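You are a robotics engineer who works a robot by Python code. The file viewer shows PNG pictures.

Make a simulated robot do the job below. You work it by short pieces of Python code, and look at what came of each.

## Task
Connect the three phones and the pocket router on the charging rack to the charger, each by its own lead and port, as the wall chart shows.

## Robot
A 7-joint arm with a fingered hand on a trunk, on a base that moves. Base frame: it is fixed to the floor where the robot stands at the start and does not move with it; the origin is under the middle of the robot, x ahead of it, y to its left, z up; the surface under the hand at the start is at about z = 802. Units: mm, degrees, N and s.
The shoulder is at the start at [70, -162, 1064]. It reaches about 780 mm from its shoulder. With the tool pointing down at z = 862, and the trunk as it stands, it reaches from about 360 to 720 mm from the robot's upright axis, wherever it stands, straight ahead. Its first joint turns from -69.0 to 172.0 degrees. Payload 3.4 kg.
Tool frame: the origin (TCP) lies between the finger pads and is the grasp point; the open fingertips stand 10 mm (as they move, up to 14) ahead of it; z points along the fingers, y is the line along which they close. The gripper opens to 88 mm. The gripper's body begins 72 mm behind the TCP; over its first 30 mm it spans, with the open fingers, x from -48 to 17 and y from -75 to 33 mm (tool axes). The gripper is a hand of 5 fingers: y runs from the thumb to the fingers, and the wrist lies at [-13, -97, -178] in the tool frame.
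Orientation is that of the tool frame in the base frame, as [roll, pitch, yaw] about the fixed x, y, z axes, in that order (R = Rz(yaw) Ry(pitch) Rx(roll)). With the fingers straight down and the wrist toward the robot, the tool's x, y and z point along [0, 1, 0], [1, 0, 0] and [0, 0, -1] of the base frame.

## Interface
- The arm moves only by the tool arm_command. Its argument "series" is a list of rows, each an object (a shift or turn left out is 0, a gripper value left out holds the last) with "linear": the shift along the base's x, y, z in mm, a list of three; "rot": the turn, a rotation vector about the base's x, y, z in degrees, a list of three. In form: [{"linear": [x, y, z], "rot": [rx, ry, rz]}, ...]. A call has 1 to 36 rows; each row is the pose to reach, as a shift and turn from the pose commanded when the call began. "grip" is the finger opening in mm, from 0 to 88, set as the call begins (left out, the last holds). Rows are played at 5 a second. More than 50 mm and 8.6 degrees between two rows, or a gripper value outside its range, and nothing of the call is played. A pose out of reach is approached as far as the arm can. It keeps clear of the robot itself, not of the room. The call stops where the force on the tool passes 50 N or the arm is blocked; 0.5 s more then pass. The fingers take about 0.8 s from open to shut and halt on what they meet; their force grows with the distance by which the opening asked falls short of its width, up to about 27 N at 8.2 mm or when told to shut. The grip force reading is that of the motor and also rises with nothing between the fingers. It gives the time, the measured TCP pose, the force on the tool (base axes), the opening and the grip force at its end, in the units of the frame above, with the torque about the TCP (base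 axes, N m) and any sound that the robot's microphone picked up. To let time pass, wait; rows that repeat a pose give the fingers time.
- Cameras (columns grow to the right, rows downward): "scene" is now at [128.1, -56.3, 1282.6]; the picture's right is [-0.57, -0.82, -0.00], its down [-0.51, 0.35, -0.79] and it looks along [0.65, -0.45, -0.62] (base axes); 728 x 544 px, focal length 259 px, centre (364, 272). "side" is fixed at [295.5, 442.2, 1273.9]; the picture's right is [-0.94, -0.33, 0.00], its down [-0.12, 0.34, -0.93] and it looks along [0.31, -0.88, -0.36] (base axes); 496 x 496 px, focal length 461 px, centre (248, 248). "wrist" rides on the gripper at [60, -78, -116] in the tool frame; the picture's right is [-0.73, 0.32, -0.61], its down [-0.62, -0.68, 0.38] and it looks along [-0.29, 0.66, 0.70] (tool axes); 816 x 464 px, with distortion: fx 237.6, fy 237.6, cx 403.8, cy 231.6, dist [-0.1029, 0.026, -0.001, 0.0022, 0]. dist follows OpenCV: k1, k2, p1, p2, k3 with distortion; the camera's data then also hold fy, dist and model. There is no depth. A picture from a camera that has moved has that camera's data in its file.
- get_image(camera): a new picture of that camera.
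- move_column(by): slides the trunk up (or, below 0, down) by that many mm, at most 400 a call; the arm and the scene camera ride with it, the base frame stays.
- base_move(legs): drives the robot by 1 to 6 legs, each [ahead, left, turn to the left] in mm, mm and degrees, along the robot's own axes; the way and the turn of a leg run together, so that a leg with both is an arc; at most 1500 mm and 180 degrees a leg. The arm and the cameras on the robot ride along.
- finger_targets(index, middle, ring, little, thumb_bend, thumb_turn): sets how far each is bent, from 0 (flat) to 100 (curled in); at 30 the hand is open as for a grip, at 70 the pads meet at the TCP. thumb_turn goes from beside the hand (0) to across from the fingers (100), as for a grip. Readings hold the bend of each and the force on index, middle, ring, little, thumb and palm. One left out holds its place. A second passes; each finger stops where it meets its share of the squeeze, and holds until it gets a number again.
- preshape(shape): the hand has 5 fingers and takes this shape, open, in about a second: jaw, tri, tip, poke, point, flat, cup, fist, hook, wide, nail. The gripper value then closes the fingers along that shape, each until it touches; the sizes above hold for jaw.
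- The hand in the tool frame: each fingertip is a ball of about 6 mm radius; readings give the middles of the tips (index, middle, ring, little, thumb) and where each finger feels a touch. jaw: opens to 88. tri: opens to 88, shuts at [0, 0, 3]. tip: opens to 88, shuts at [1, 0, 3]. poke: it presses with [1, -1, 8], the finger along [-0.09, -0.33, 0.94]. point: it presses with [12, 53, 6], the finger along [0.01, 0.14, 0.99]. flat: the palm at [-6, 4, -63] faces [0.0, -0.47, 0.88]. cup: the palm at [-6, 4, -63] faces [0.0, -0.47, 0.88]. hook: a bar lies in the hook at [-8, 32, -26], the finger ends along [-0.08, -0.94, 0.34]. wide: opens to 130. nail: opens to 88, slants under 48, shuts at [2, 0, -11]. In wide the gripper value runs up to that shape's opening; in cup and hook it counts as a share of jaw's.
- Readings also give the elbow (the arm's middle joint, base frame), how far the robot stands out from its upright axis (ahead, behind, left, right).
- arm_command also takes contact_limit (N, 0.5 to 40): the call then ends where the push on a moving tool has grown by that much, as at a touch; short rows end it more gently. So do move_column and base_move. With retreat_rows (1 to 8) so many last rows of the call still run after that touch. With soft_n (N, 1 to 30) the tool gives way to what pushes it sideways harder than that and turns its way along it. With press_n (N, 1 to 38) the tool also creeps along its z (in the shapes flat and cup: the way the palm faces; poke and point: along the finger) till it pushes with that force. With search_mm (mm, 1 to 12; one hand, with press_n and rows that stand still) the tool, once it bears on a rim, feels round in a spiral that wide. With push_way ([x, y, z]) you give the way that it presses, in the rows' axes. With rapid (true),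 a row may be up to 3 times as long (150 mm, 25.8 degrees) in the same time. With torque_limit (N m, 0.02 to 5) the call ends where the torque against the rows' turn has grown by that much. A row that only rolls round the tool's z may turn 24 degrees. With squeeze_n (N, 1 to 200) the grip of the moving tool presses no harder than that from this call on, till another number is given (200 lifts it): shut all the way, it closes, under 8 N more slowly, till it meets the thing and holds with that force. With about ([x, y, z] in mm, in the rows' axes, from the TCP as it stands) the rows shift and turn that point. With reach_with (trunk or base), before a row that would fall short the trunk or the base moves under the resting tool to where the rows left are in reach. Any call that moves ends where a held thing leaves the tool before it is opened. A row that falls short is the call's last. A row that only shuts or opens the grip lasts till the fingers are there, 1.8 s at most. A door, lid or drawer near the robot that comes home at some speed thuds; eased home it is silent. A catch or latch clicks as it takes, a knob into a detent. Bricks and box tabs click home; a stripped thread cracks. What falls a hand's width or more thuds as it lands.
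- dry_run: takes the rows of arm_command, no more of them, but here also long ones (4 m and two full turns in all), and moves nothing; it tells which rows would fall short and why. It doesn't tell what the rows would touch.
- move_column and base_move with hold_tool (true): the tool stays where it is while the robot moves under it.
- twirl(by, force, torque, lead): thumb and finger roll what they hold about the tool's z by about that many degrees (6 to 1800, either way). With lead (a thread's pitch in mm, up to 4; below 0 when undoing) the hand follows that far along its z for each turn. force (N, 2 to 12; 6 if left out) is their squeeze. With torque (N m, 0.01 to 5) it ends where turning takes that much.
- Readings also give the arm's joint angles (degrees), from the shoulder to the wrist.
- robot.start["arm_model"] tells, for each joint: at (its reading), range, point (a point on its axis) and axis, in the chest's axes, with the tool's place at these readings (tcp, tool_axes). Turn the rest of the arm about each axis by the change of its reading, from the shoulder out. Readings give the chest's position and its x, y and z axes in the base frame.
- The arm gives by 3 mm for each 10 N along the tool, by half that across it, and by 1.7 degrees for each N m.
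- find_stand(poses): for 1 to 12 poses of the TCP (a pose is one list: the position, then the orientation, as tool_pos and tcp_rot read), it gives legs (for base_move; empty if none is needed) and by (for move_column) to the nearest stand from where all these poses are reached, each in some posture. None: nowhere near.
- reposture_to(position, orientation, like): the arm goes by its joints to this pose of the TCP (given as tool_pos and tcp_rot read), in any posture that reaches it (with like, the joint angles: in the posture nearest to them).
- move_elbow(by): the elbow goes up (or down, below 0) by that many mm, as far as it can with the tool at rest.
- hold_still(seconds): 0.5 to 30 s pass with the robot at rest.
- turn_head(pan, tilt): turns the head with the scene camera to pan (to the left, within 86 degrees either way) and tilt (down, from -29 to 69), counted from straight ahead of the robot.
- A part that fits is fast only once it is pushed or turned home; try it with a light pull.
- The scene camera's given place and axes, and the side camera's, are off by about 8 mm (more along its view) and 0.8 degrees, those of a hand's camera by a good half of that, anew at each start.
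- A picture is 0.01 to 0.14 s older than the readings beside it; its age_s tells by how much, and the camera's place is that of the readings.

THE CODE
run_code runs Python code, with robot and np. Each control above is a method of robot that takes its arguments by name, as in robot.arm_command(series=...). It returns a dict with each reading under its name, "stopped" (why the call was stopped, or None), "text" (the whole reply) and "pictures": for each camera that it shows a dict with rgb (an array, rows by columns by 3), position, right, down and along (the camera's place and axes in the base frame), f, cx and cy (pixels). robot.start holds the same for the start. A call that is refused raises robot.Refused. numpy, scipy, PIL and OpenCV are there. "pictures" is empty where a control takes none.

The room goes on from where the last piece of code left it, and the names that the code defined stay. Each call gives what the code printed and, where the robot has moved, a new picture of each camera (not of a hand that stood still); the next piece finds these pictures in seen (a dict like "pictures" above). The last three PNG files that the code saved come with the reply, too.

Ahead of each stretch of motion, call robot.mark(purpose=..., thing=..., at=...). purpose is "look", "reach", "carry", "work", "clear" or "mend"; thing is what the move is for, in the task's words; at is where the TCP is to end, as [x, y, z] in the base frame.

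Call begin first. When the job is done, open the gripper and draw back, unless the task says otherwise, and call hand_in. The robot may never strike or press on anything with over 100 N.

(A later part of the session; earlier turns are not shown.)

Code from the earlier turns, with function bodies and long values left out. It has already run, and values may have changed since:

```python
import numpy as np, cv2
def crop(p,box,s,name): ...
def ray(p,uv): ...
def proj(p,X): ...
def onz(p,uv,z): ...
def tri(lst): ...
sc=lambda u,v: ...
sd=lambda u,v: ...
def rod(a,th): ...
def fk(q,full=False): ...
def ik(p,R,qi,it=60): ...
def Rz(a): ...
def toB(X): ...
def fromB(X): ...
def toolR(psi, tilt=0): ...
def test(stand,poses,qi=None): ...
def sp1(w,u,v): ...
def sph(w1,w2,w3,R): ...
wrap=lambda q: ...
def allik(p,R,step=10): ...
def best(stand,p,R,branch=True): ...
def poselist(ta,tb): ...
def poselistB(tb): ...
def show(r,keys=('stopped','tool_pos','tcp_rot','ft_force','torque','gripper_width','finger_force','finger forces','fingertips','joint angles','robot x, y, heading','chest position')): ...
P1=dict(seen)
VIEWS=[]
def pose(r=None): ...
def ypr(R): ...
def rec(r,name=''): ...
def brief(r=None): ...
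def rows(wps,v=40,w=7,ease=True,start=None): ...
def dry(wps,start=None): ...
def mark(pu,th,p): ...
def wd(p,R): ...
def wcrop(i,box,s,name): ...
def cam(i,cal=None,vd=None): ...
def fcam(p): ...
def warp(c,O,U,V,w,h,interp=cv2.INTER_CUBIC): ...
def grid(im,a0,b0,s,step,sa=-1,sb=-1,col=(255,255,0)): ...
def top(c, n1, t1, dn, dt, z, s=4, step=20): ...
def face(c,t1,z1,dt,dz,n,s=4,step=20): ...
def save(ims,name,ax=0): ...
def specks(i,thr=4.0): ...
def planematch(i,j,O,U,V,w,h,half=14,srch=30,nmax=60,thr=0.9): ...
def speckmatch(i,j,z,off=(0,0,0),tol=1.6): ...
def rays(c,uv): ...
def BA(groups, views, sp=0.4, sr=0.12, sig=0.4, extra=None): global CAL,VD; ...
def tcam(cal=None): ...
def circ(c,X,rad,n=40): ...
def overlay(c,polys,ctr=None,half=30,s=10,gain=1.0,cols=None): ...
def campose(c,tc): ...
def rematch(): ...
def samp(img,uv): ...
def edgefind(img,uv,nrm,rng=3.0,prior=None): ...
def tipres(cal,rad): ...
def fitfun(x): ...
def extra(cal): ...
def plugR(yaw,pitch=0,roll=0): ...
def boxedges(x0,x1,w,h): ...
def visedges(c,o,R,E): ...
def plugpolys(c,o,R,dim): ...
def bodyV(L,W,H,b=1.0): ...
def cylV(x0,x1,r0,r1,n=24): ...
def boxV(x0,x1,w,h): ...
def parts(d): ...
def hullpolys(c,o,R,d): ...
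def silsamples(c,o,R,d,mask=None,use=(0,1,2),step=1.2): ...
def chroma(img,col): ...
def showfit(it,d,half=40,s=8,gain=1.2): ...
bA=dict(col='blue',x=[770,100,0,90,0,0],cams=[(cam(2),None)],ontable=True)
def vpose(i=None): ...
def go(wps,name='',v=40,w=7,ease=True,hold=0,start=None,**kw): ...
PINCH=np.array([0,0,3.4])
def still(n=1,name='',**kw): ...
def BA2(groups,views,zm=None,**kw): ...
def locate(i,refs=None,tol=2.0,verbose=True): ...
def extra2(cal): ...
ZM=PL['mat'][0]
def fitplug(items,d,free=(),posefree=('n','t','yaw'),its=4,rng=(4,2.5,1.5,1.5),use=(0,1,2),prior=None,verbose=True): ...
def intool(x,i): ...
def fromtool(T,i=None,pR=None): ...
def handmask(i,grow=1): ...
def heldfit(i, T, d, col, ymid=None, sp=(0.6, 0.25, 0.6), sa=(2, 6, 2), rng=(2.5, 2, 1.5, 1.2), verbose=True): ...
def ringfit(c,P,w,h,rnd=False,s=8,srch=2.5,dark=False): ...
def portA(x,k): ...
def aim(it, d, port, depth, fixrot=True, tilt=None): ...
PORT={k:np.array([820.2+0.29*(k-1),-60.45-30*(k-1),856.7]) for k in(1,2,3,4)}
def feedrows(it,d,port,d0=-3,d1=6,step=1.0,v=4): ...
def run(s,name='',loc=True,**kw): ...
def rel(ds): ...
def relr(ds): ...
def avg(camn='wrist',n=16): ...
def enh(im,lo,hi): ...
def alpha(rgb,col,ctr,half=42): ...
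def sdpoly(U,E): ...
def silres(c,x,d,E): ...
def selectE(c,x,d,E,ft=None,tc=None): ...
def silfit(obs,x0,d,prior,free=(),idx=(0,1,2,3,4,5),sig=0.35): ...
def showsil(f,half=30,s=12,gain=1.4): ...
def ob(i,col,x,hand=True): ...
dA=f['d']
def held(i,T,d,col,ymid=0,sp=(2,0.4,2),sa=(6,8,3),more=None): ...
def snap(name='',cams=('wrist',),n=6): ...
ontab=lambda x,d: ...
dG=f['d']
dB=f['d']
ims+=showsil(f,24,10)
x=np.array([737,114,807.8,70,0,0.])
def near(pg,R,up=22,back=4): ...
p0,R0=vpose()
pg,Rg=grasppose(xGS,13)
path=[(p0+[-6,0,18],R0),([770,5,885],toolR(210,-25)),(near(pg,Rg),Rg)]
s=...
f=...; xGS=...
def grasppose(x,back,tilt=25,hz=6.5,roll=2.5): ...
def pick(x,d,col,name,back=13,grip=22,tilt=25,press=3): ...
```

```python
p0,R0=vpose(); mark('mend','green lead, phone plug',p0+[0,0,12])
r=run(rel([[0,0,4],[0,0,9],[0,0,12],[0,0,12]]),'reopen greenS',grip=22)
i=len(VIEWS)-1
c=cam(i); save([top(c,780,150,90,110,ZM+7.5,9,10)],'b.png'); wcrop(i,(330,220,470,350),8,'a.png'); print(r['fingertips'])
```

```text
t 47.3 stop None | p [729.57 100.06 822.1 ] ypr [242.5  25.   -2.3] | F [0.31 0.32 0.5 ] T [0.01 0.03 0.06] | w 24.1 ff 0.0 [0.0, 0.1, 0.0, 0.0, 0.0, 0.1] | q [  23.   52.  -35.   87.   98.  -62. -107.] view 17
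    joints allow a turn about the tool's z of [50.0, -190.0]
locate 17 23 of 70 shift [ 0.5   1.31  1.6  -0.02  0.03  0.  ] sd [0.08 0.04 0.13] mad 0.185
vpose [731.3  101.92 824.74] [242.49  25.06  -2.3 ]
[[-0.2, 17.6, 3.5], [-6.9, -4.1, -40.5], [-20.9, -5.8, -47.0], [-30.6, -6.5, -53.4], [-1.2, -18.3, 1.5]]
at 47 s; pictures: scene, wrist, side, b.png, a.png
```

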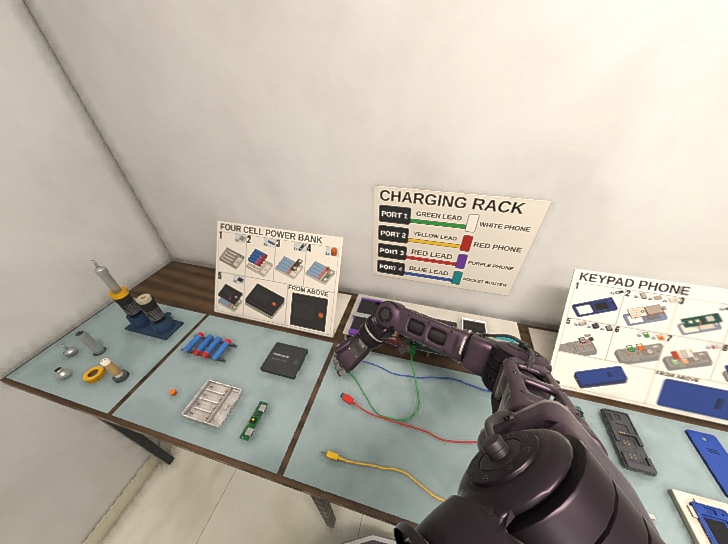

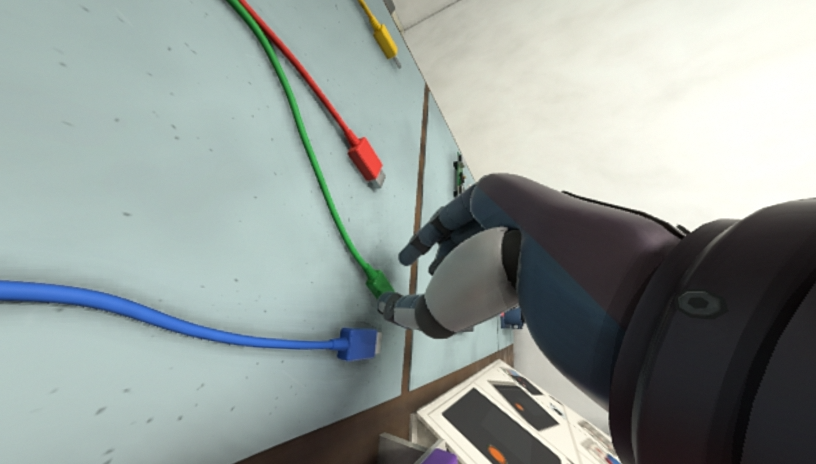

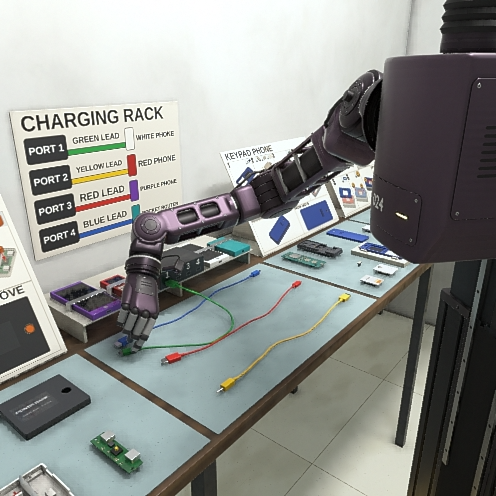

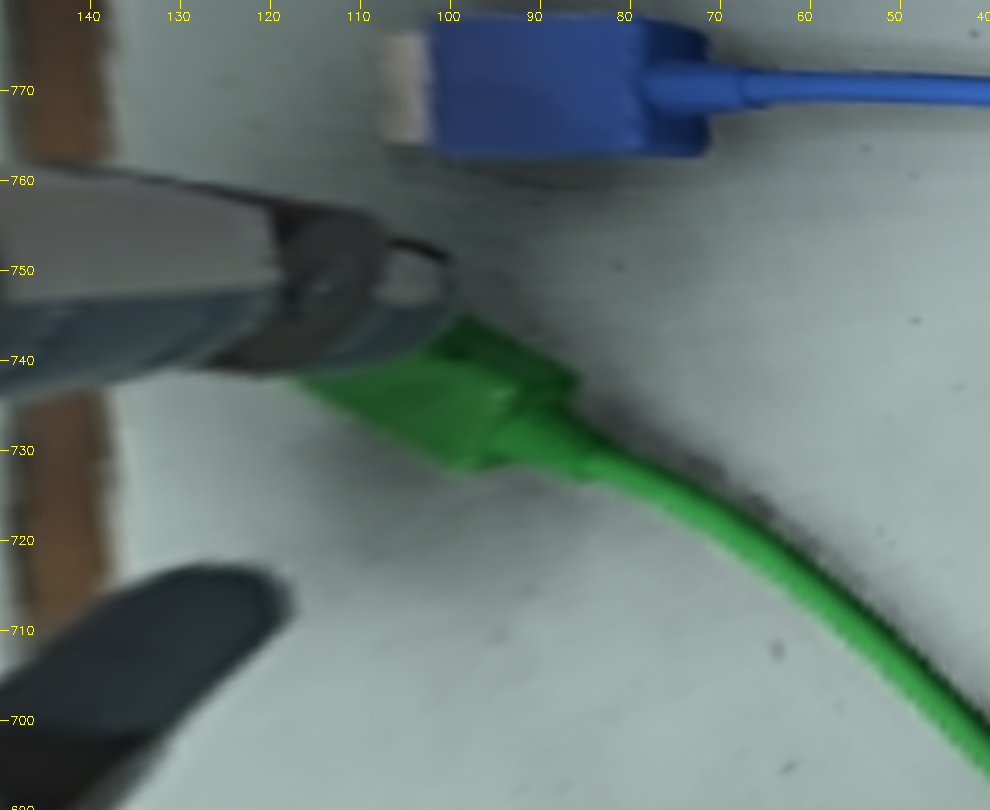

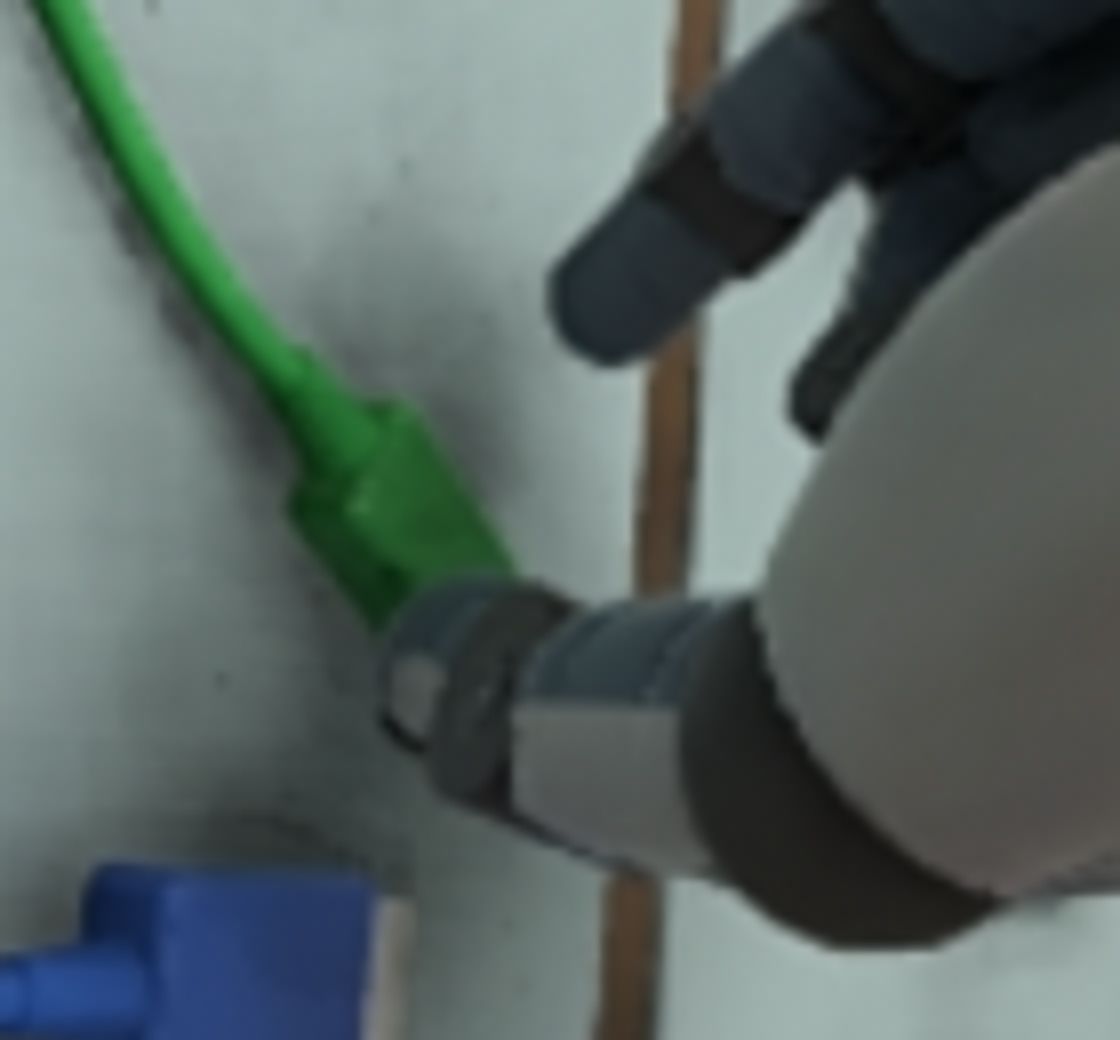

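```python
x=np.array([743,115,807.88,63,0,0.])
f=silfit([ob(17,'green',x)],x,dG,ontab,idx=(0,1,2,3)); xGS=f['x']; print(xGS,f['cost'])
def pick(x,d,col,name,back=13,grip=20,tilt=25,press=4,sq=6,roll=3):
    p,R=grasppose(x,back,tilt,roll=roll); p0,R0=vpose()
    r=run(rows([(p+[0,0,min(10,p0[2]-p[2]-2)],R),(p+[0,0,1.5],R)],v=7,w=3,ease=False,start=(p0,R0)),'down '+name,grip=grip)
    i=len(VIEWS)-1; f=silfit([ob(i,col,x)],x,d,ontab,idx=(0,1,2,3)); x=f['x']; T=intool(x,i); gp=T[1].T@(PINCH-T[0]); print('plug',x,'gp',gp)
    if abs(gp[1])>2.0 or abs(gp[0]+back)>3 or r['ft_force'][2]>6: print('CHECK'); save(showsil(f,32,12),'a.png'); return None
    dl=-plugR(x[3])[:,1]*gp[1]
    r=run(rel([dl]*4),'touch '+name,press_n=press,push_way=[0,0,-1]); print(r['fingertips'])
    r=run(rel([[0,0,0]]),'pinch '+name,grip=0,squeeze_n=sq,press_n=press,push_way=[0,0,-1]); i=len(VIEWS)-1
    h=held(i,intool(x,i),d,col,sp=(2,.4,1),sa=(6,4,6)); print(r['fingertips']); save(showsil(f,32,11)+showsil(h,32,11),'a.png',1); return h
hG=pick(xGS,dG,'green','greenS')
```

```text
[742.76 116.63 807.87  61.72   0.     0.  ] 2.92062952708588
t 48.3 stop None | p [734.32 104.56 814.  ] ypr [240.4  24.9  -3.3] | F [ 0.55 -0.33 -1.1 ] T [ 0.04 -0.03 -0.02] | w 19.7 ff 0.0 [0.1, 0.0, 0.1, 0.0, 0.1, 0.1] | q [  23.   50.  -35.   84.   98.  -61. -108.] view 18
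    joints allow a turn about the tool's z of [50.0, -190.0]
locate 18 20 of 66 shift [-0.05  0.38  0.85  0.06  0.06  0.07] sd [0.08 0.03 0.15] mad 0.17
vpose [735.78 104.64 815.21] [240.43  25.05  -3.18]
plug [742.55 116.65 807.87  60.25   0.     0.  ] gp [-12.35   0.11   4.26]
t 49.7 stop None | p [734.89 102.42 812.8 ] ypr [240.4  25.   -3. ] | F [-0.31 -1.5   4.8 ] T [-0.05 -0.07 -0.03] | w 19.6 ff 0.1 [0.0, 0.1, 0.0, 0.0, 5.1, 0.0] | q [  23.   50.  -34.   84.   98.  -61. -108.] view 19
    mean force [-0.69, -1.28, 4.37]
    touch [None, None, None, None, [2.3, -19.0, 10.2]]
    joints allow a turn about the tool's z of [50.0, -190.0]
locate 19 18 of 63 shift [-0.08  0.53  1.11  0.03 -0.03  0.08] sd [0.08 0.03 0.16] mad 0.1725
vpose [735.65 103.77 814.09] [240.38  25.    -3.11]
[[0.5, 15.9, 3.6], [-7.5, -2.6, -38.8], [-21.5, -5.4, -45.7], [-30.5, -6.5, -51.3], [-1.4, -15.7, 3.6]]
t 50.9 stop None | p [735.94 102.17 812.1 ] ypr [240.2  24.7  -3.4] | F [ 0.29 -0.21  2.2 ] T [ 0.01 -0.03 -0.04] | w 10.1 ff 5.8 [5.5, 0.0, 0.1, 0.0, 7.9, 0.1] | q [  23.   50.  -34.   84.   98.  -61. -108.] view 20
    touch [[0.8, 5.3, 2.9], None, None, None, [-0.9, -10.2, 5.1]]
    joints allow a turn about the tool's z of [50.0, -190.0]
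locate 20 18 of 65 shift [-0.94  0.87  1.1   0.04  0.04  0.02] sd [0.08 0.03 0.14] mad 0.15
vpose [736.18 104.39 813.43] [240.28  24.85  -3.36]
view 20 x [742.38 117.41 806.76  65.43  -2.66   0.87] sd [0.71 0.56 0.7  2.42 2.45 2.75] tip [745.08 123.31 806.46] gp [-13.14   0.35   2.98] cost 2.8
[[0.7, 8.3, 2.5], [-7.5, -2.4, -42.3], [-20.6, -6.2, -48.2], [-30.3, -7.2, -52.8], [-2.7, -11.8, 1.7]]
at 51 s; pictures: scene, wrist, side, a.png
```

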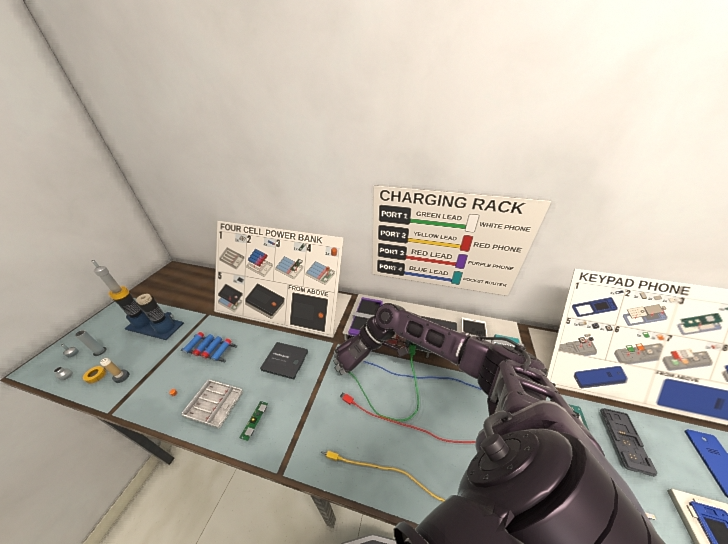

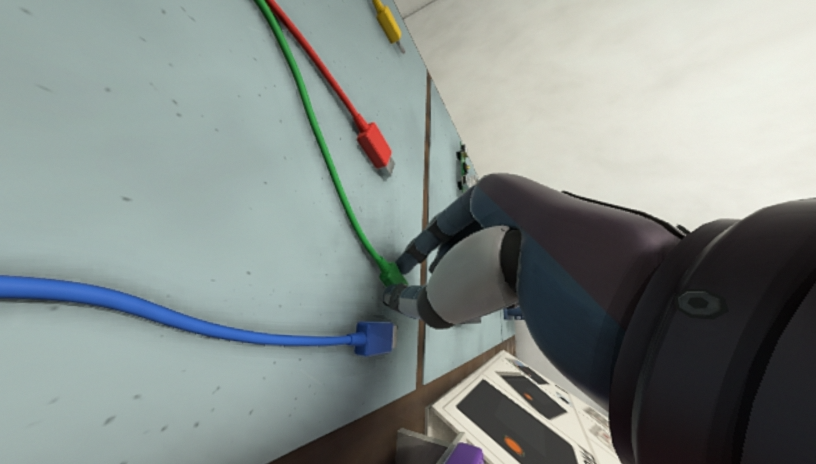

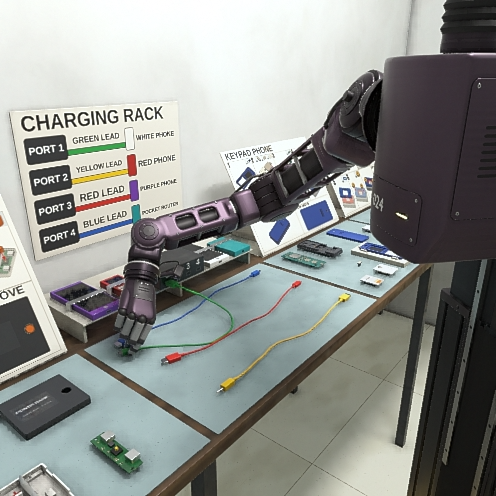

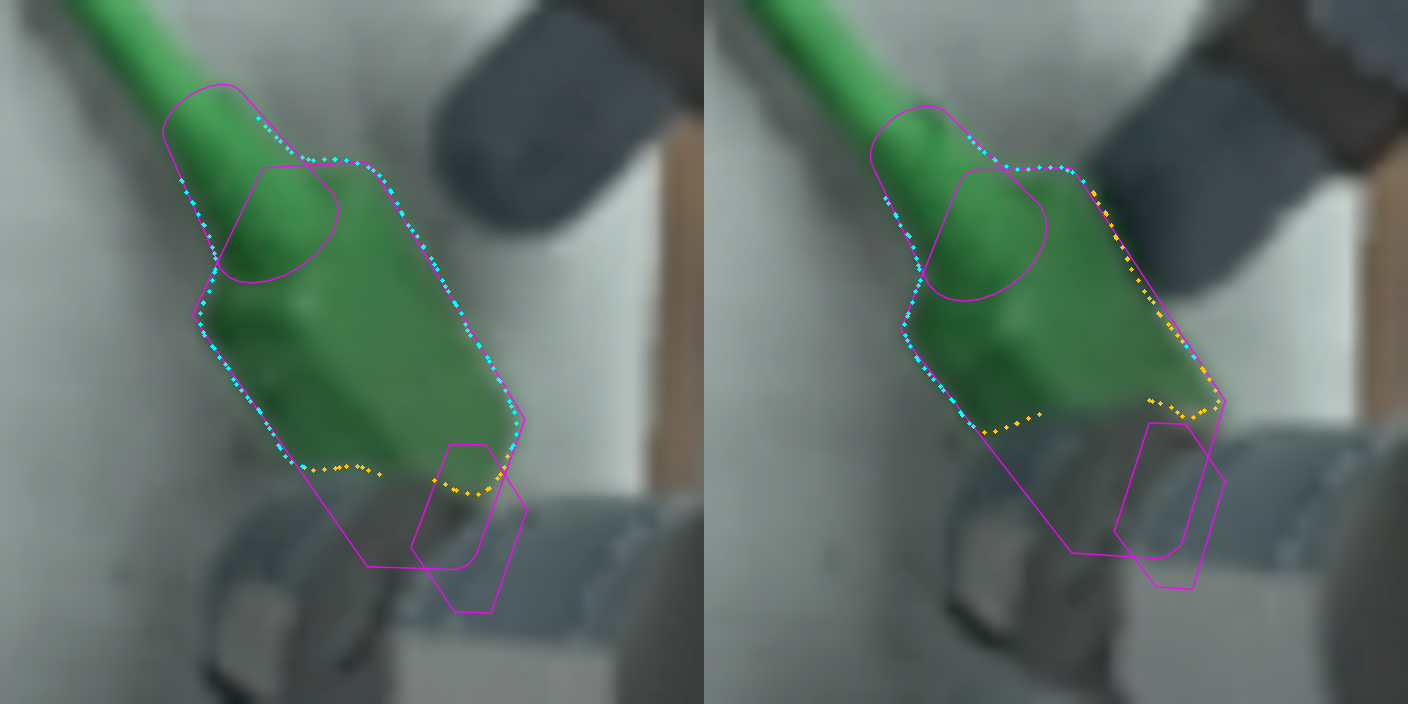

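```python
nface=lambda t:820.2-0.0096*(t+60.45)
def portfit(views,t,z,w,h,rnd=False):
    out=[]
    for j in views:
        X,sc_=ringfit(cam(j),[nface(t),t,z],w,h,rnd=rnd,dark=True); print(j,X,round(sc_,2)); out.append(X)
    return np.mean(out,0)
PORT['white']=portfit((5,6,7),-223.2,850.5,10,4.2)
PORT['router']=portfit((4,),-307.2,851.5,6,6,True)
PORT['redph']=portfit((2,4),4,850.5,5,5,True)
PORT['purple']=portfit((2,4),85,850.5,10,4.2)
def ymid(i):
    ft=VIEWS[i]['r']['fingertips']; return (ft[0][1]+ft[4][1])/2+0.4
hG=held(20,hG['T'],dG,'green',ymid=ymid(20),sp=(2,.4,1),sa=(6,3,3))
p0,R0=vpose(); pa_,Ra=aim(hG,dG,PORT['white'],-12); print(pa_,ypr(Ra))
path=[(p0+[0,0,16],R0),([735,70,865],toolR(225,-25)),([745,-70,895],toolR(195,-25)),([765,-190,875],Ra),(pa_+[0,0,1],Ra)]
s=robot.dry_run(series=rows(path+[aim(hG,dG,PORT['white'],7)],start=(p0,R0)))['text']; print(s)
if s.startswith('every row'):
    mark('carry','green lead to the white phone',aim(hG,dG,PORT['white'],6)[0])
    r=run(rel([[0,0,3],[0,0,9]])+rows(path,v=30,w=6,start=(p0,R0))[2:],'pre white'); i=len(VIEWS)-1
    hG2=held(i,hG['T'],dG,'green',ymid=ymid(i)); print(r['fingertips'],'tip-port',hG2['tip']-PORT['white']); save(showsil(hG2,32,14),'a.png')
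```

```text
5 [ 821.76 -223.2   850.23] 0.99
6 [ 821.76 -223.2   850.35] 0.99
7 [ 821.76 -223.2   850.35] 0.99
4 [ 822.57 -307.32  851.5 ] 0.99
2 [819.58   6.12 851.38] 0.9
4 [819.58   6.25 850.38] 0.73
2 [818.8   85.88 850.48] 0.83
4 [818.8   84.88 849.98] 0.85
view 20 x [742.56 116.33 807.25  65.86  -3.58   1.27] sd [0.68 0.55 0.66 2.24 2.17 2.16] tip [745.21 122.25 806.85] gp [-12.24   1.05   2.32] cost 1.9
[ 789.39 -222.45  855.61] [175.48  28.53  -2.31]
every row is in reach
fingertips at the last pose, as now bent (base frame): [[686.0, -478.0, 851.0], [667.0, -485.0, 894.0], [674.0, -492.0, 906.0], [679.0, -495.0, 914.0], [679.0, -498.0, 852.0]]
Traceback (most recent call last):
  File "code44", line 20, in <module>
    r=run(rel([[0,0,3],[0,0,9]])+rows(path,v=30,w=6,start=(p0,R0))[2:],'pre white'); i=len(VIEWS)-1
  File "code31", line 11, in run
    r=rec(robot.arm_command(series=s,**kw),name); i=snap(name)
          ~~~~~~~~~~~~~~~~~^^^^^^^^^^^^^^^
Refused: row 3 steps farther than a row can; nothing moved
at 51 s; pictures: scene, wrist, side
```

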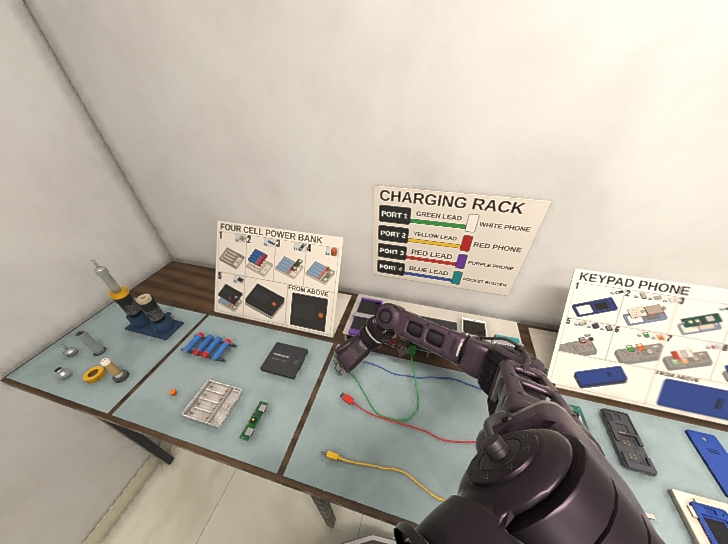

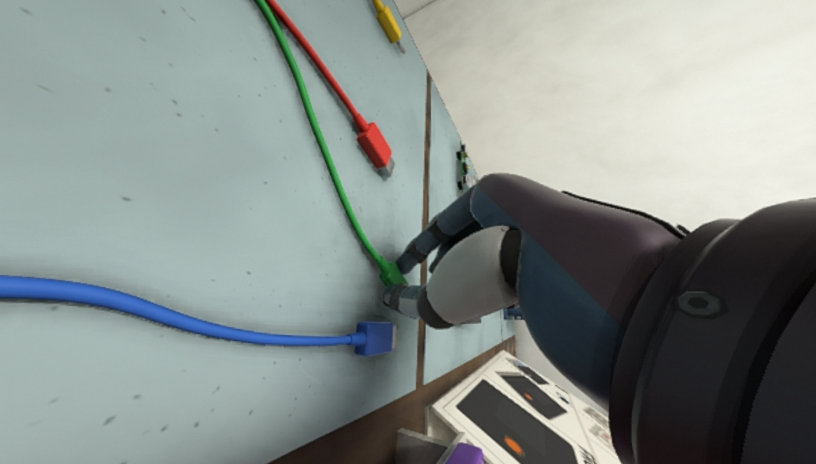

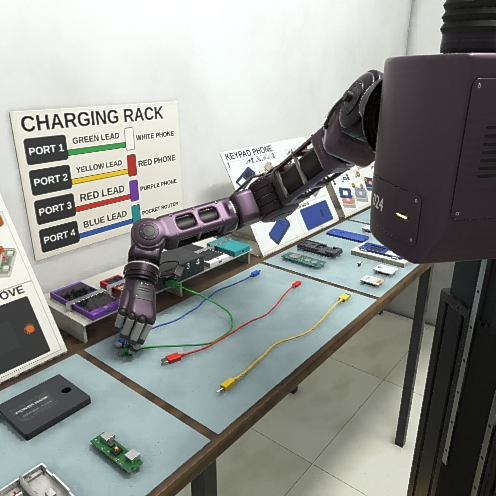

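```python
def tune(views,x,d,col):
    # size of the plug as this camera sees it in the pinch, from views where it still lies flat
    d=dict(d); H0=d['H']; zz=x[2]
    for j in views:
        f=silfit([ob(j,col,x)],x,d,lambda x_,dd:[(x_[2]-zz)/0.05,(dd['W']-d['W'])/0.3,(dd['H']-H0)/0.3],free=('L','W','H','r0','r1'),idx=(0,1,2,3))
        print(j,f['x'],{k:round(float(f['d'][k]),2) for k in('L','W','H','r0','r1')},round(f['cost'],1))
    f['T']=intool(f['x'],views[-1]); f['gp']=f['T'][1].T@(PINCH-f['T'][0]); print('gp',f['gp']); return f
hG=tune((18,19,20),np.array([742.55,116.65,807.7,60.3,0,0]),dG,'green'); dG2=hG['d']
def liftrows(path,start,lift=(3,9,17),**kw):
    p0,R0=start; s=rows(path,start=(p0+[0,0,lift[-1]],R0),**kw)
    for x in s: x['linear'][2]+=lift[-1]
    return rel([[0,0,z] for z in lift])+s
p0,R0=vpose(); pa_,Ra=aim(hG,dG2,PORT['white'],-12); print(pa_,ypr(Ra))
path=[([735,80,860],toolR(228,-25)),([745,-70,895],toolR(195,-25)),([765,-190,875],Ra),(pa_+[0,0,1],Ra)]
mark('carry','green lead to the white phone',aim(hG,dG2,PORT['white'],6)[0])
r=run(liftrows(path,(p0,R0),v=30,w=6),'pre white'); i=len(VIEWS)-1
hG2=held(i,hG['T'],dG2,'green',ymid=ymid(i)); print(r['fingertips'],'tip-port',hG2['tip']-PORT['white']); save(showsil(hG2,32,14),'a.png')
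```

```text
18 [742.41 116.72 807.7   60.2    0.     0.  ] {'L': 23.36, 'W': 11.96, 'H': 7.84, 'r0': 2.21, 'r1': 3.63} 4.5
19 [742.47 116.12 807.7   59.85   0.     0.  ] {'L': 22.98, 'W': 11.87, 'H': 8.04, 'r0': 2.36, 'r1': 3.59} 3.7
20 [743.28 117.05 807.7   62.71   0.     0.  ] {'L': 23.56, 'W': 11.86, 'H': 7.96, 'r0': 2.3, 'r1': 3.64} 1.8
gp [-13.08   0.65   2.65]
[ 788.75 -223.01  856.04] [178.12  24.85  -3.36]
t 52.4 stop stopped in row 5: the held thing left the tool; the commanded pose is now the measured one | p [735.62 102.16 830.2 ] ypr [239.5  24.9  -3.1] | F [ 0.46 -0.68 -1.  ] T [-0.03 -0.01  0.01] | w 0.1 ff 4.2 [0.0, 0.1, 0.0, 0.1, 0.0, 0.0] | q [  23.   52.  -34.   88.   98.  -61. -105.] view 21
    joints allow a turn about the tool's z of [50.0, -190.0]
    stopped in row 5 the held thing left the tool; the commanded pose is now the measured one
locate 21 24 of 69 shift [ 0.14  0.97  0.91 -0.01  0.02  0.15] sd [0.07 0.04 0.14] mad 0.1625
vpose [736.67 104.05 831.71] [239.45  25.03  -3.22]
view 21 x [744.78 113.73 818.64  50.55 -23.33  -0.64] sd [1.25 1.57 1.1  5.44 2.74 2.97] tip [748.58 118.34 816.07] gp [-14.28   0.47   4.73] cost 17.2
[[1.1, 4.8, 4.0], [-7.7, -2.7, -39.9], [-21.2, -6.1, -46.1], [-30.7, -6.7, -52.1], [0.3, -6.6, 2.6]] tip-port [-73.19 341.54 -34.24]
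at 52 s; pictures: scene, wrist, side, a.png
```

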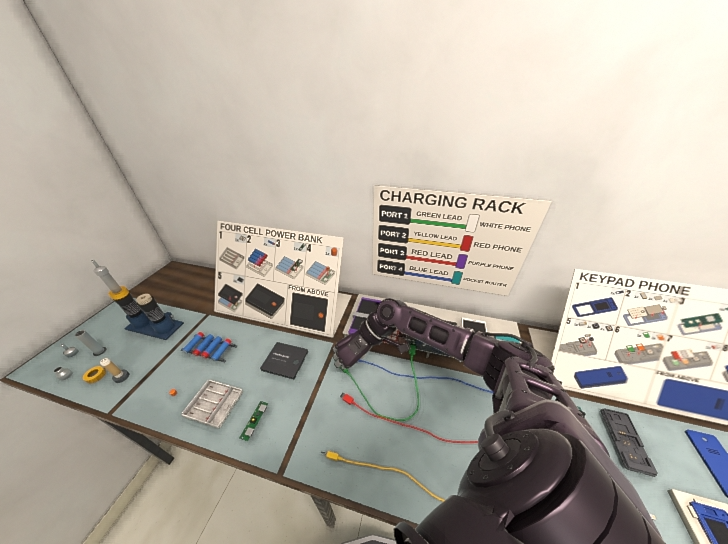

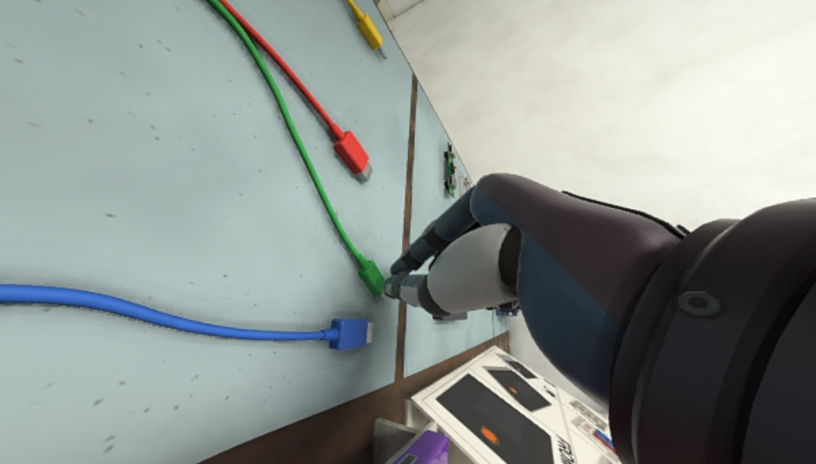

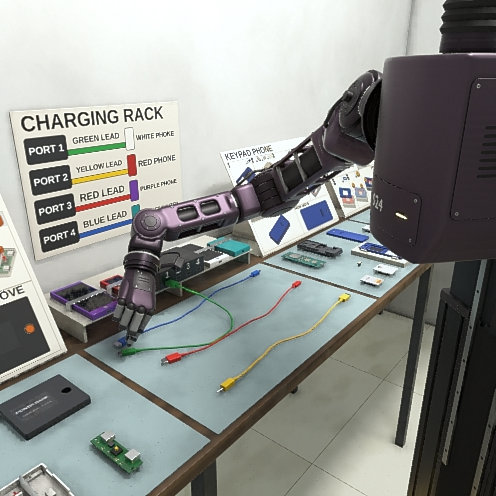

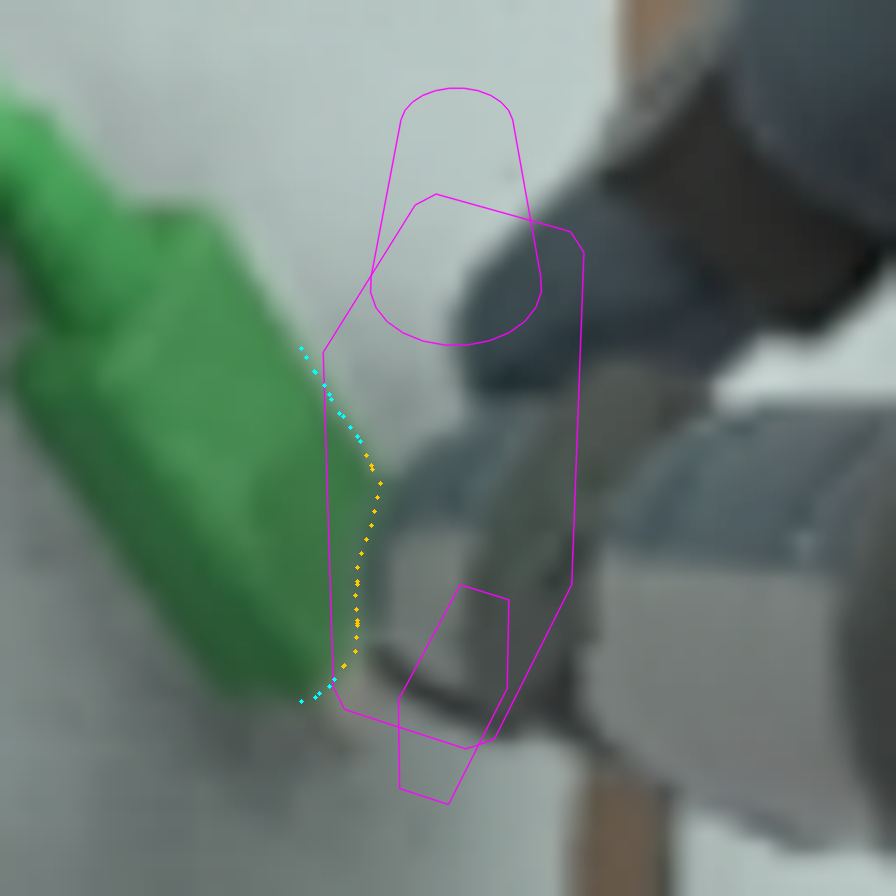

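```python
x=np.array([742,116.5,807.7,60,0,0.])
f=silfit([ob(21,'green',x)],x,dG2,ontab,idx=(0,1,2,3)); xGS=f['x']; print(xGS,f['cost'])
mark('mend','green lead, phone plug',grasppose(xGS,13)[0])
r=rec(robot.preshape(shape='nail')); print(r['fingertips'],r['bend'])
p0,R0=vpose()
r=run(rows([(grasppose(xGS,13,roll=0)[0]+[0,0,10],grasppose(xGS,13,roll=0)[1])],v=4,w=2,ease=False,start=(p0,R0)),'nail open',grip=22)
print(r['fingertips'],r['bend'])
wcrop(-1,(330,190,500,350),8,'a.png'); crop(robot.get_image(camera='side')['pictures']['side'],(105,290,175,365),14,'b.png')
```

```text
[742.79 117.87 807.88  57.27   0.     0.  ] 3.124200186501718
[[-0.3, 48.5, 1.8], [-7.7, -2.7, -39.9], [-20.3, -5.4, -46.9], [-30.7, -6.7, -52.1], [0.4, -47.9, 1.8]] [32.0, 93.0, 95.0, 96.0, 34.0, 100.0]
t 54.5 stop None | p [732.75 103.03 821.9 ] ypr [237.3  25.    0. ] | F [ 0.16 -0.15  0.1 ] T [0.02 0.02 0.03] | w 34.0 ff 0.1 [0.0, 0.1, 0.0, 0.0, 0.0, 0.1] | q [ 22.  53. -35.  91.  92. -56. -98.] view 22
    joints allow a turn about the tool's z of [120.0, -190.0]
locate 22 23 of 66 shift [-0.01  1.72  1.15 -0.04 -0.    0.06] sd [0.08 0.04 0.15] mad 0.2375
vpose [734.21 105.44 823.6 ] [237.34  25.05   0.02]
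[[1.0, 19.4, -10.3], [-7.7, -2.7, -39.9], [-20.3, -5.4, -46.9], [-30.7, -6.7, -52.1], [0.6, -20.6, -11.2]] [67.0, 93.0, 95.0, 96.0, 40.0, 100.0]
at 55 s; pictures: scene, wrist, side, a.png, b.png
```

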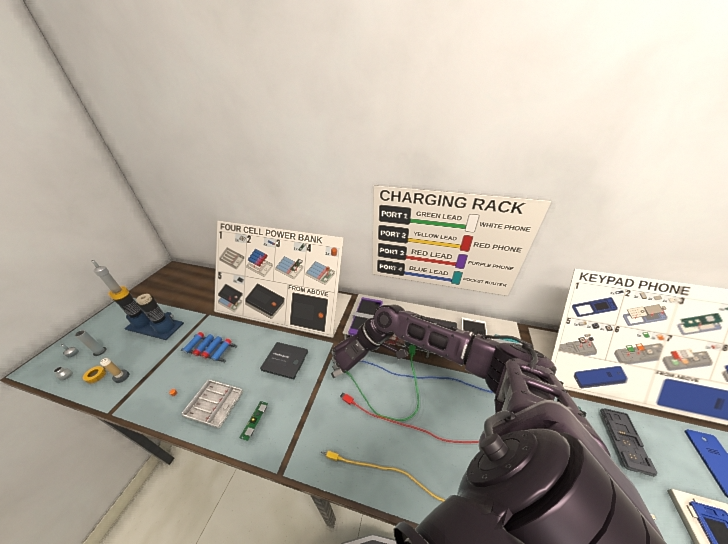

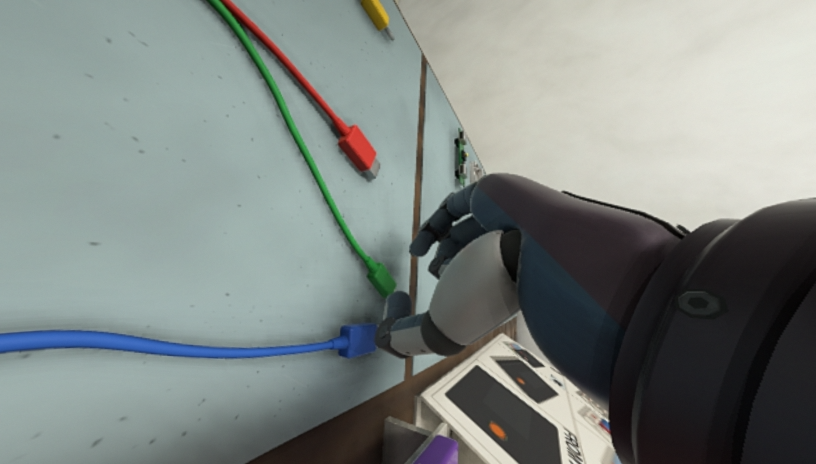

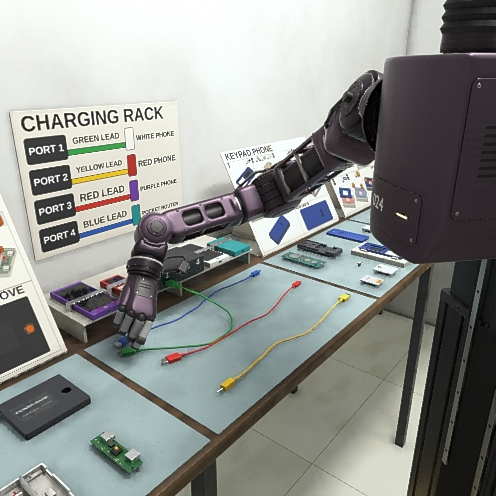

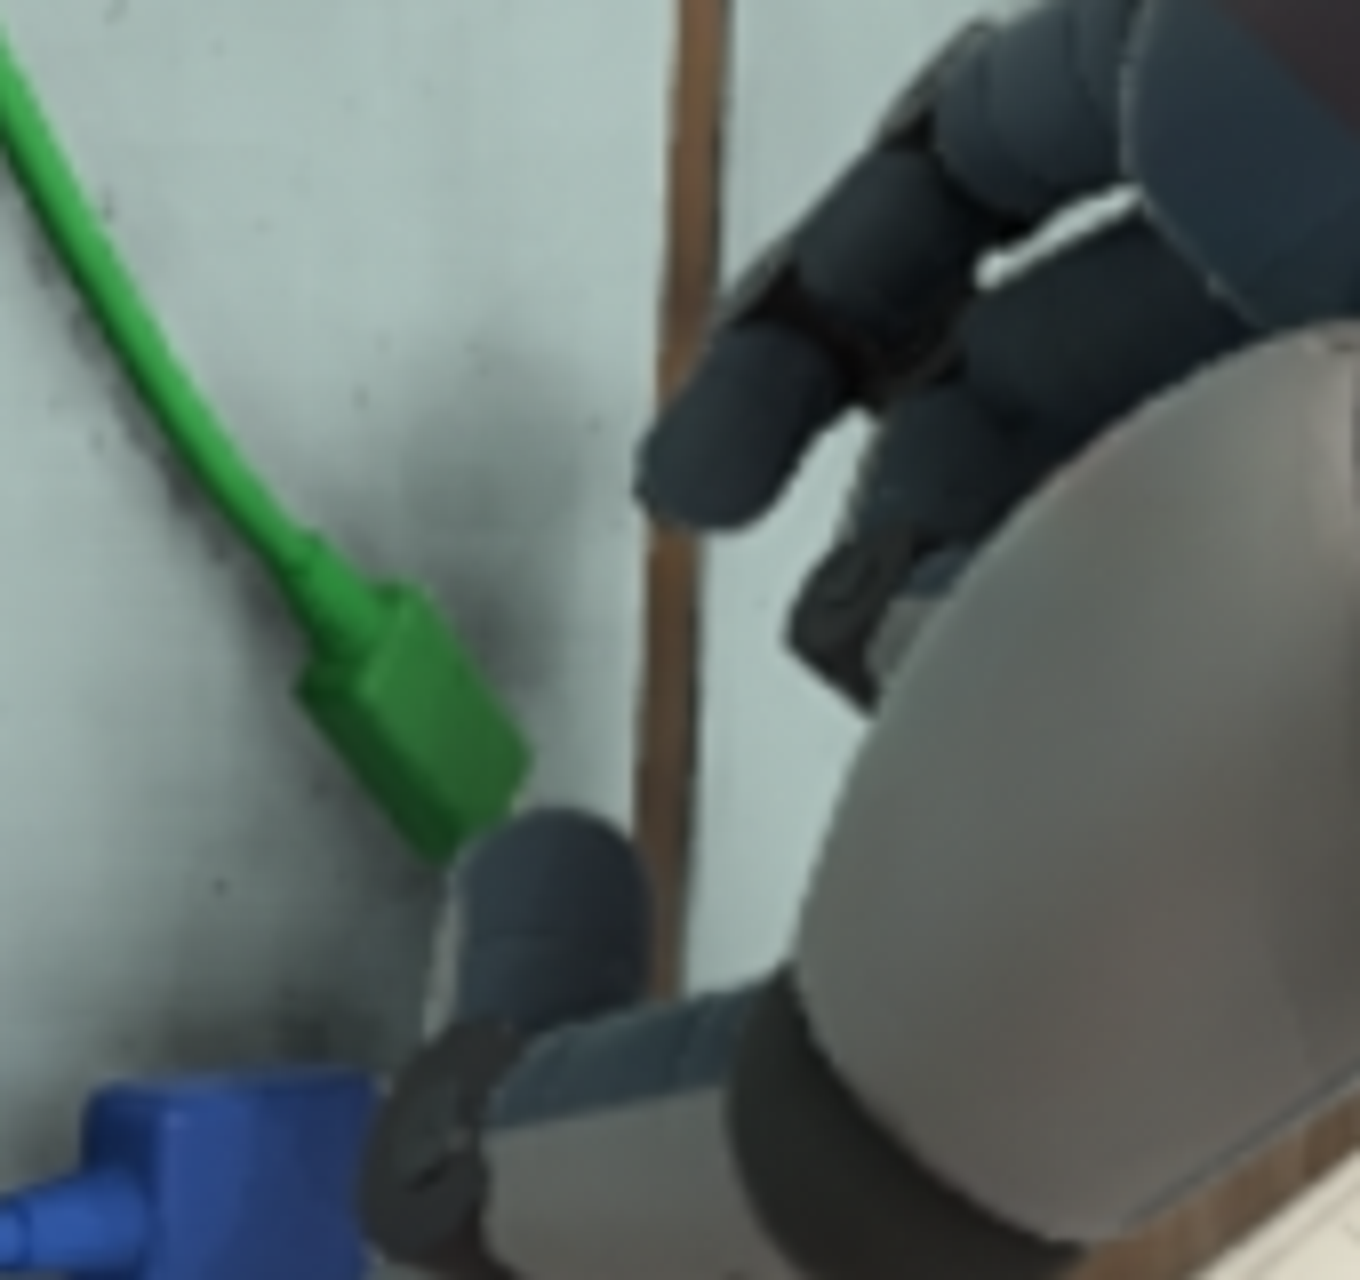

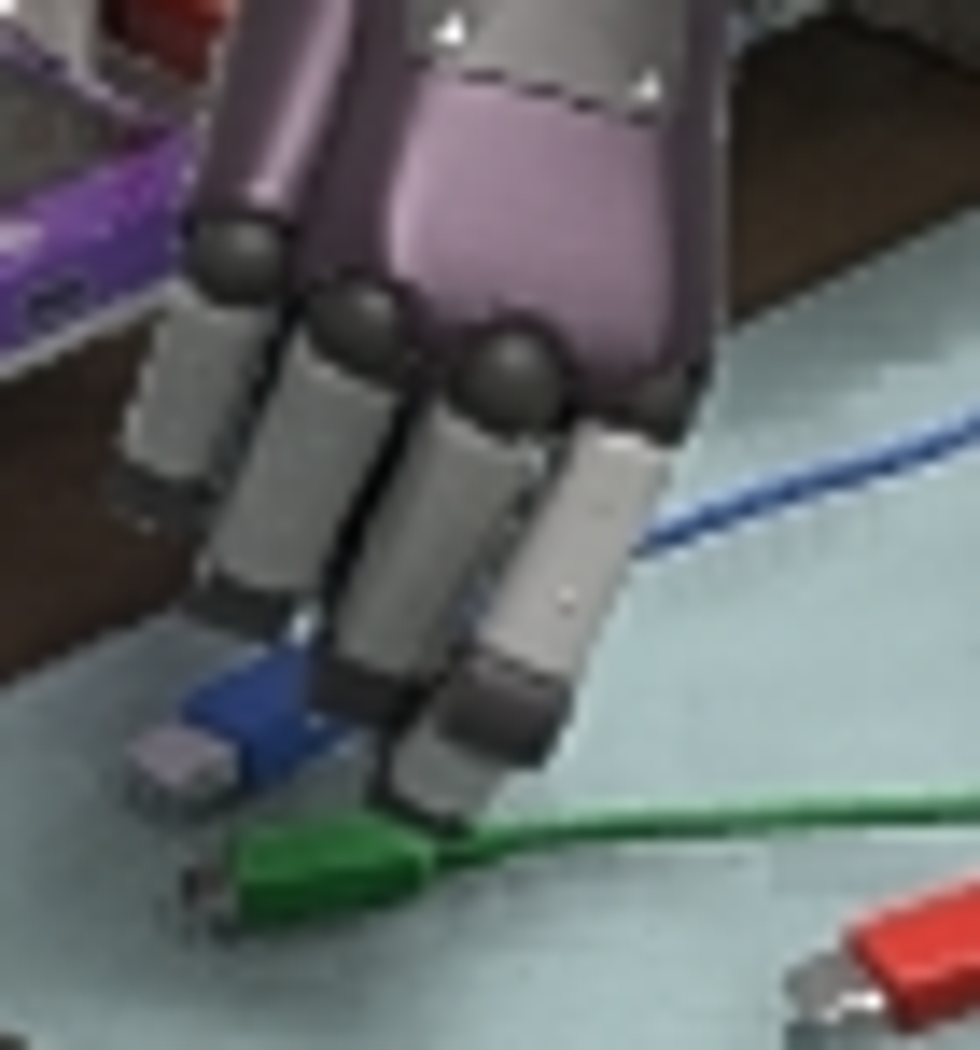

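```python
tc=tcam()
def onx(uv,x):
    o,d=ray(tc,uv); return o+d*(x-o[0])/d[0]
for nm,(u,v) in dict(thumbIP=(455,1150),thumbtip=(555,900),indexDIP=(790,310),indextip=(712,460),indexPIP=(960,140)).items():
    print(nm,onx((330+u/8,190+v/8),0.6))
i=len(VIEWS)-1; c=dict(tc); c['rgb']=VIEWS[i]['pics']['wrist']['rgb']; ft=np.array(VIEWS[i]['r']['fingertips'])
ip=onx((330+462/8,190+1150/8),0.6)
save([overlay(c,[circ(c,ft[4],7),circ(c,ft[0],5.5),circ(c,ip,7.5)],ctr=(410,290),half=70,s=7,gain=1.5)],'a.png')
f=silfit([ob(j,'blue',bA['x'],False) for j in(17,21)],bA['x'],dA,ontab,idx=(0,1,2,3)); xBA=f['x']; print(xBA)
PINCH_TIP=np.array([0,0,3.4]); PINCH_NAIL=np.array([0.8,0,-10.7]); PINCH=PINCH_NAIL
for back in(11,13):
  for roll in(0,-4):
    p,R=grasppose(xGS,back,roll=roll,hz=7); print(back,roll,'IP',p+R@ip,'above mat',(p+R@ip)[2]-ZM-7.5,'thumb',p+R@ft[4])
```

```text
thumbIP [  0.6  -37.32 -10.01]
thumbtip [  0.6  -19.84 -10.1 ]
indexDIP [  0.6   37.27 -10.63]
indextip [ 0.6  21.12 -7.69]
indexPIP [  0.6   48.93 -26.76]
[770.76 101.67 808.26  89.34   0.     0.  ]
11 0 IP [768.36  88.53 811.08] above mat -0.3309601970086078 thumb [754.16  97.46 811.45]
11 -4 IP [768.27  88.59 813.68] above mat 2.2756162848753547 thumb [754.08  97.5  812.88]
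13 0 IP [767.28  86.85 811.08] above mat -0.3309601970086078 thumb [753.08  95.77 811.45]
13 -4 IP [767.19  86.91 813.68] above mat 2.2756162848753547 thumb [753.    95.82 812.88]
at 55 s; pictures: a.png
```

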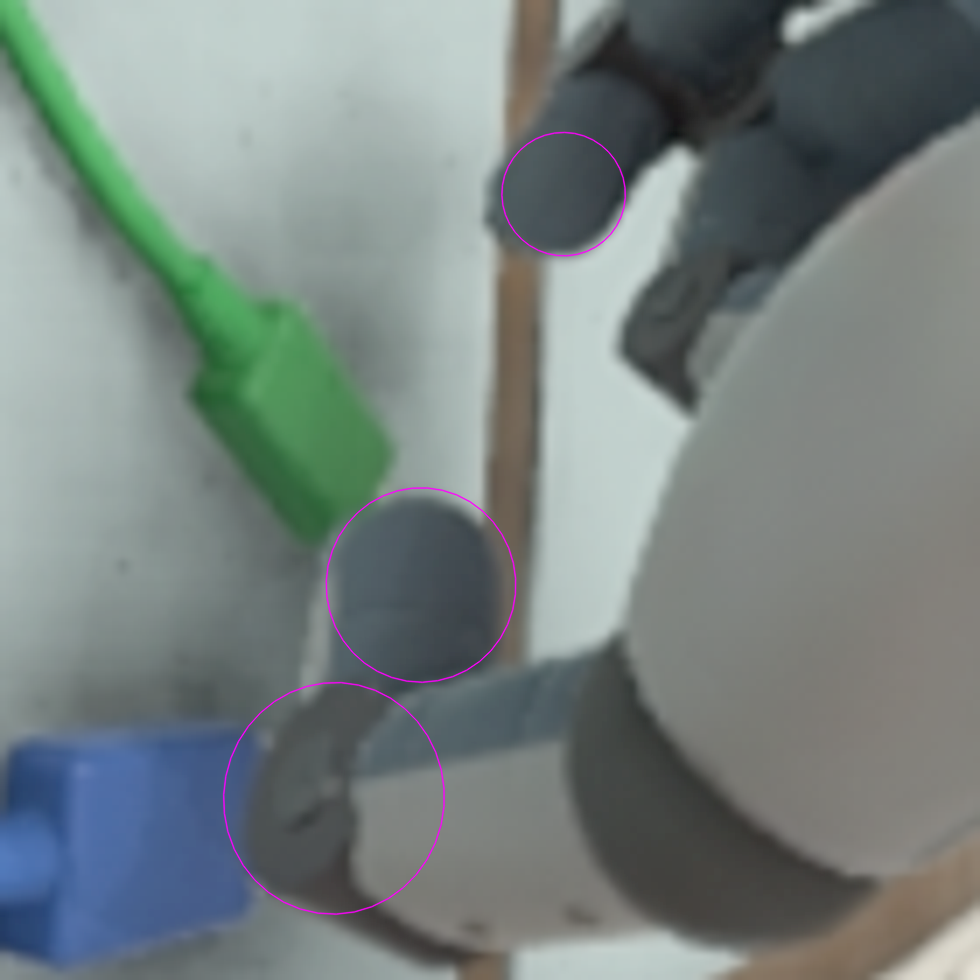

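```python
PINCH=PINCH_TIP
c=dict(tc); c['rgb']=VIEWS[6]['pics']['wrist']['rgb']; ft=np.array(VIEWS[6]['r']['fingertips'])
mcp=onx((434,318),0); ipj=onx((391,313),-0.5); mid=onx((470,281),0); print(mcp,ipj,mid)
a=overlay(c,[circ(c,ft[4],7),circ(c,mcp,9),circ(c,ipj,7),circ(c,mid,13)],ctr=(450,290),half=90,s=5,gain=1.5)
sc1=fcam(P1['side']); p1,R1_=vpose(1)
tf=np.array(VIEWS[1]['r']['fingertips'])
polys=[circ(sc1,p1+R1_@tf[k],6) for k in(0,4)]+[circ(sc1,cam(1)['position'],3)]
b=overlay(sc1,polys,ctr=(175,130),half=64,s=7,gain=1.3)
save([a[:896,:896],b],'a.png',1)
for tilt in(20,25):
    p,R=grasppose(xBA,12,tilt=tilt,roll=0); print(tilt,'tcp',p,'mcp',p+R@mcp,'mid',p+R@mid,'cam',p+R@tc['position'],'camdir',R@tc['along'],'wrist',p+R@[-13,-97,-178])
save([top(cam(1),960,160,170,260,z,3.5) for z in(845,)]+[face(cam(2),140,900,260,70,818.8,3.5)],'b.png')
```

```text
[  0.   -32.44 -39.8 ] [ -0.5  -24.49  -3.98] [  0.   -18.46 -55.09]
20 tcp [770.61  88.51 813.6 ] mcp [802.89  74.53 851.  ] mid [788.86  69.46 865.37] cam [844.18  -4.65 898.  ] camdir [-0.65  0.52 -0.55] wrist [867.04  38.73 985.31]
25 tcp [770.61  88.24 813.49] mcp [802.85  71.04 849.56] mid [788.8   64.74 863.42] cam [844.1  -11.93 889.52] camdir [-0.65  0.56 -0.51] wrist [866.87  23.68 980.31]
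at 55 s; pictures: a.png, b.png
```

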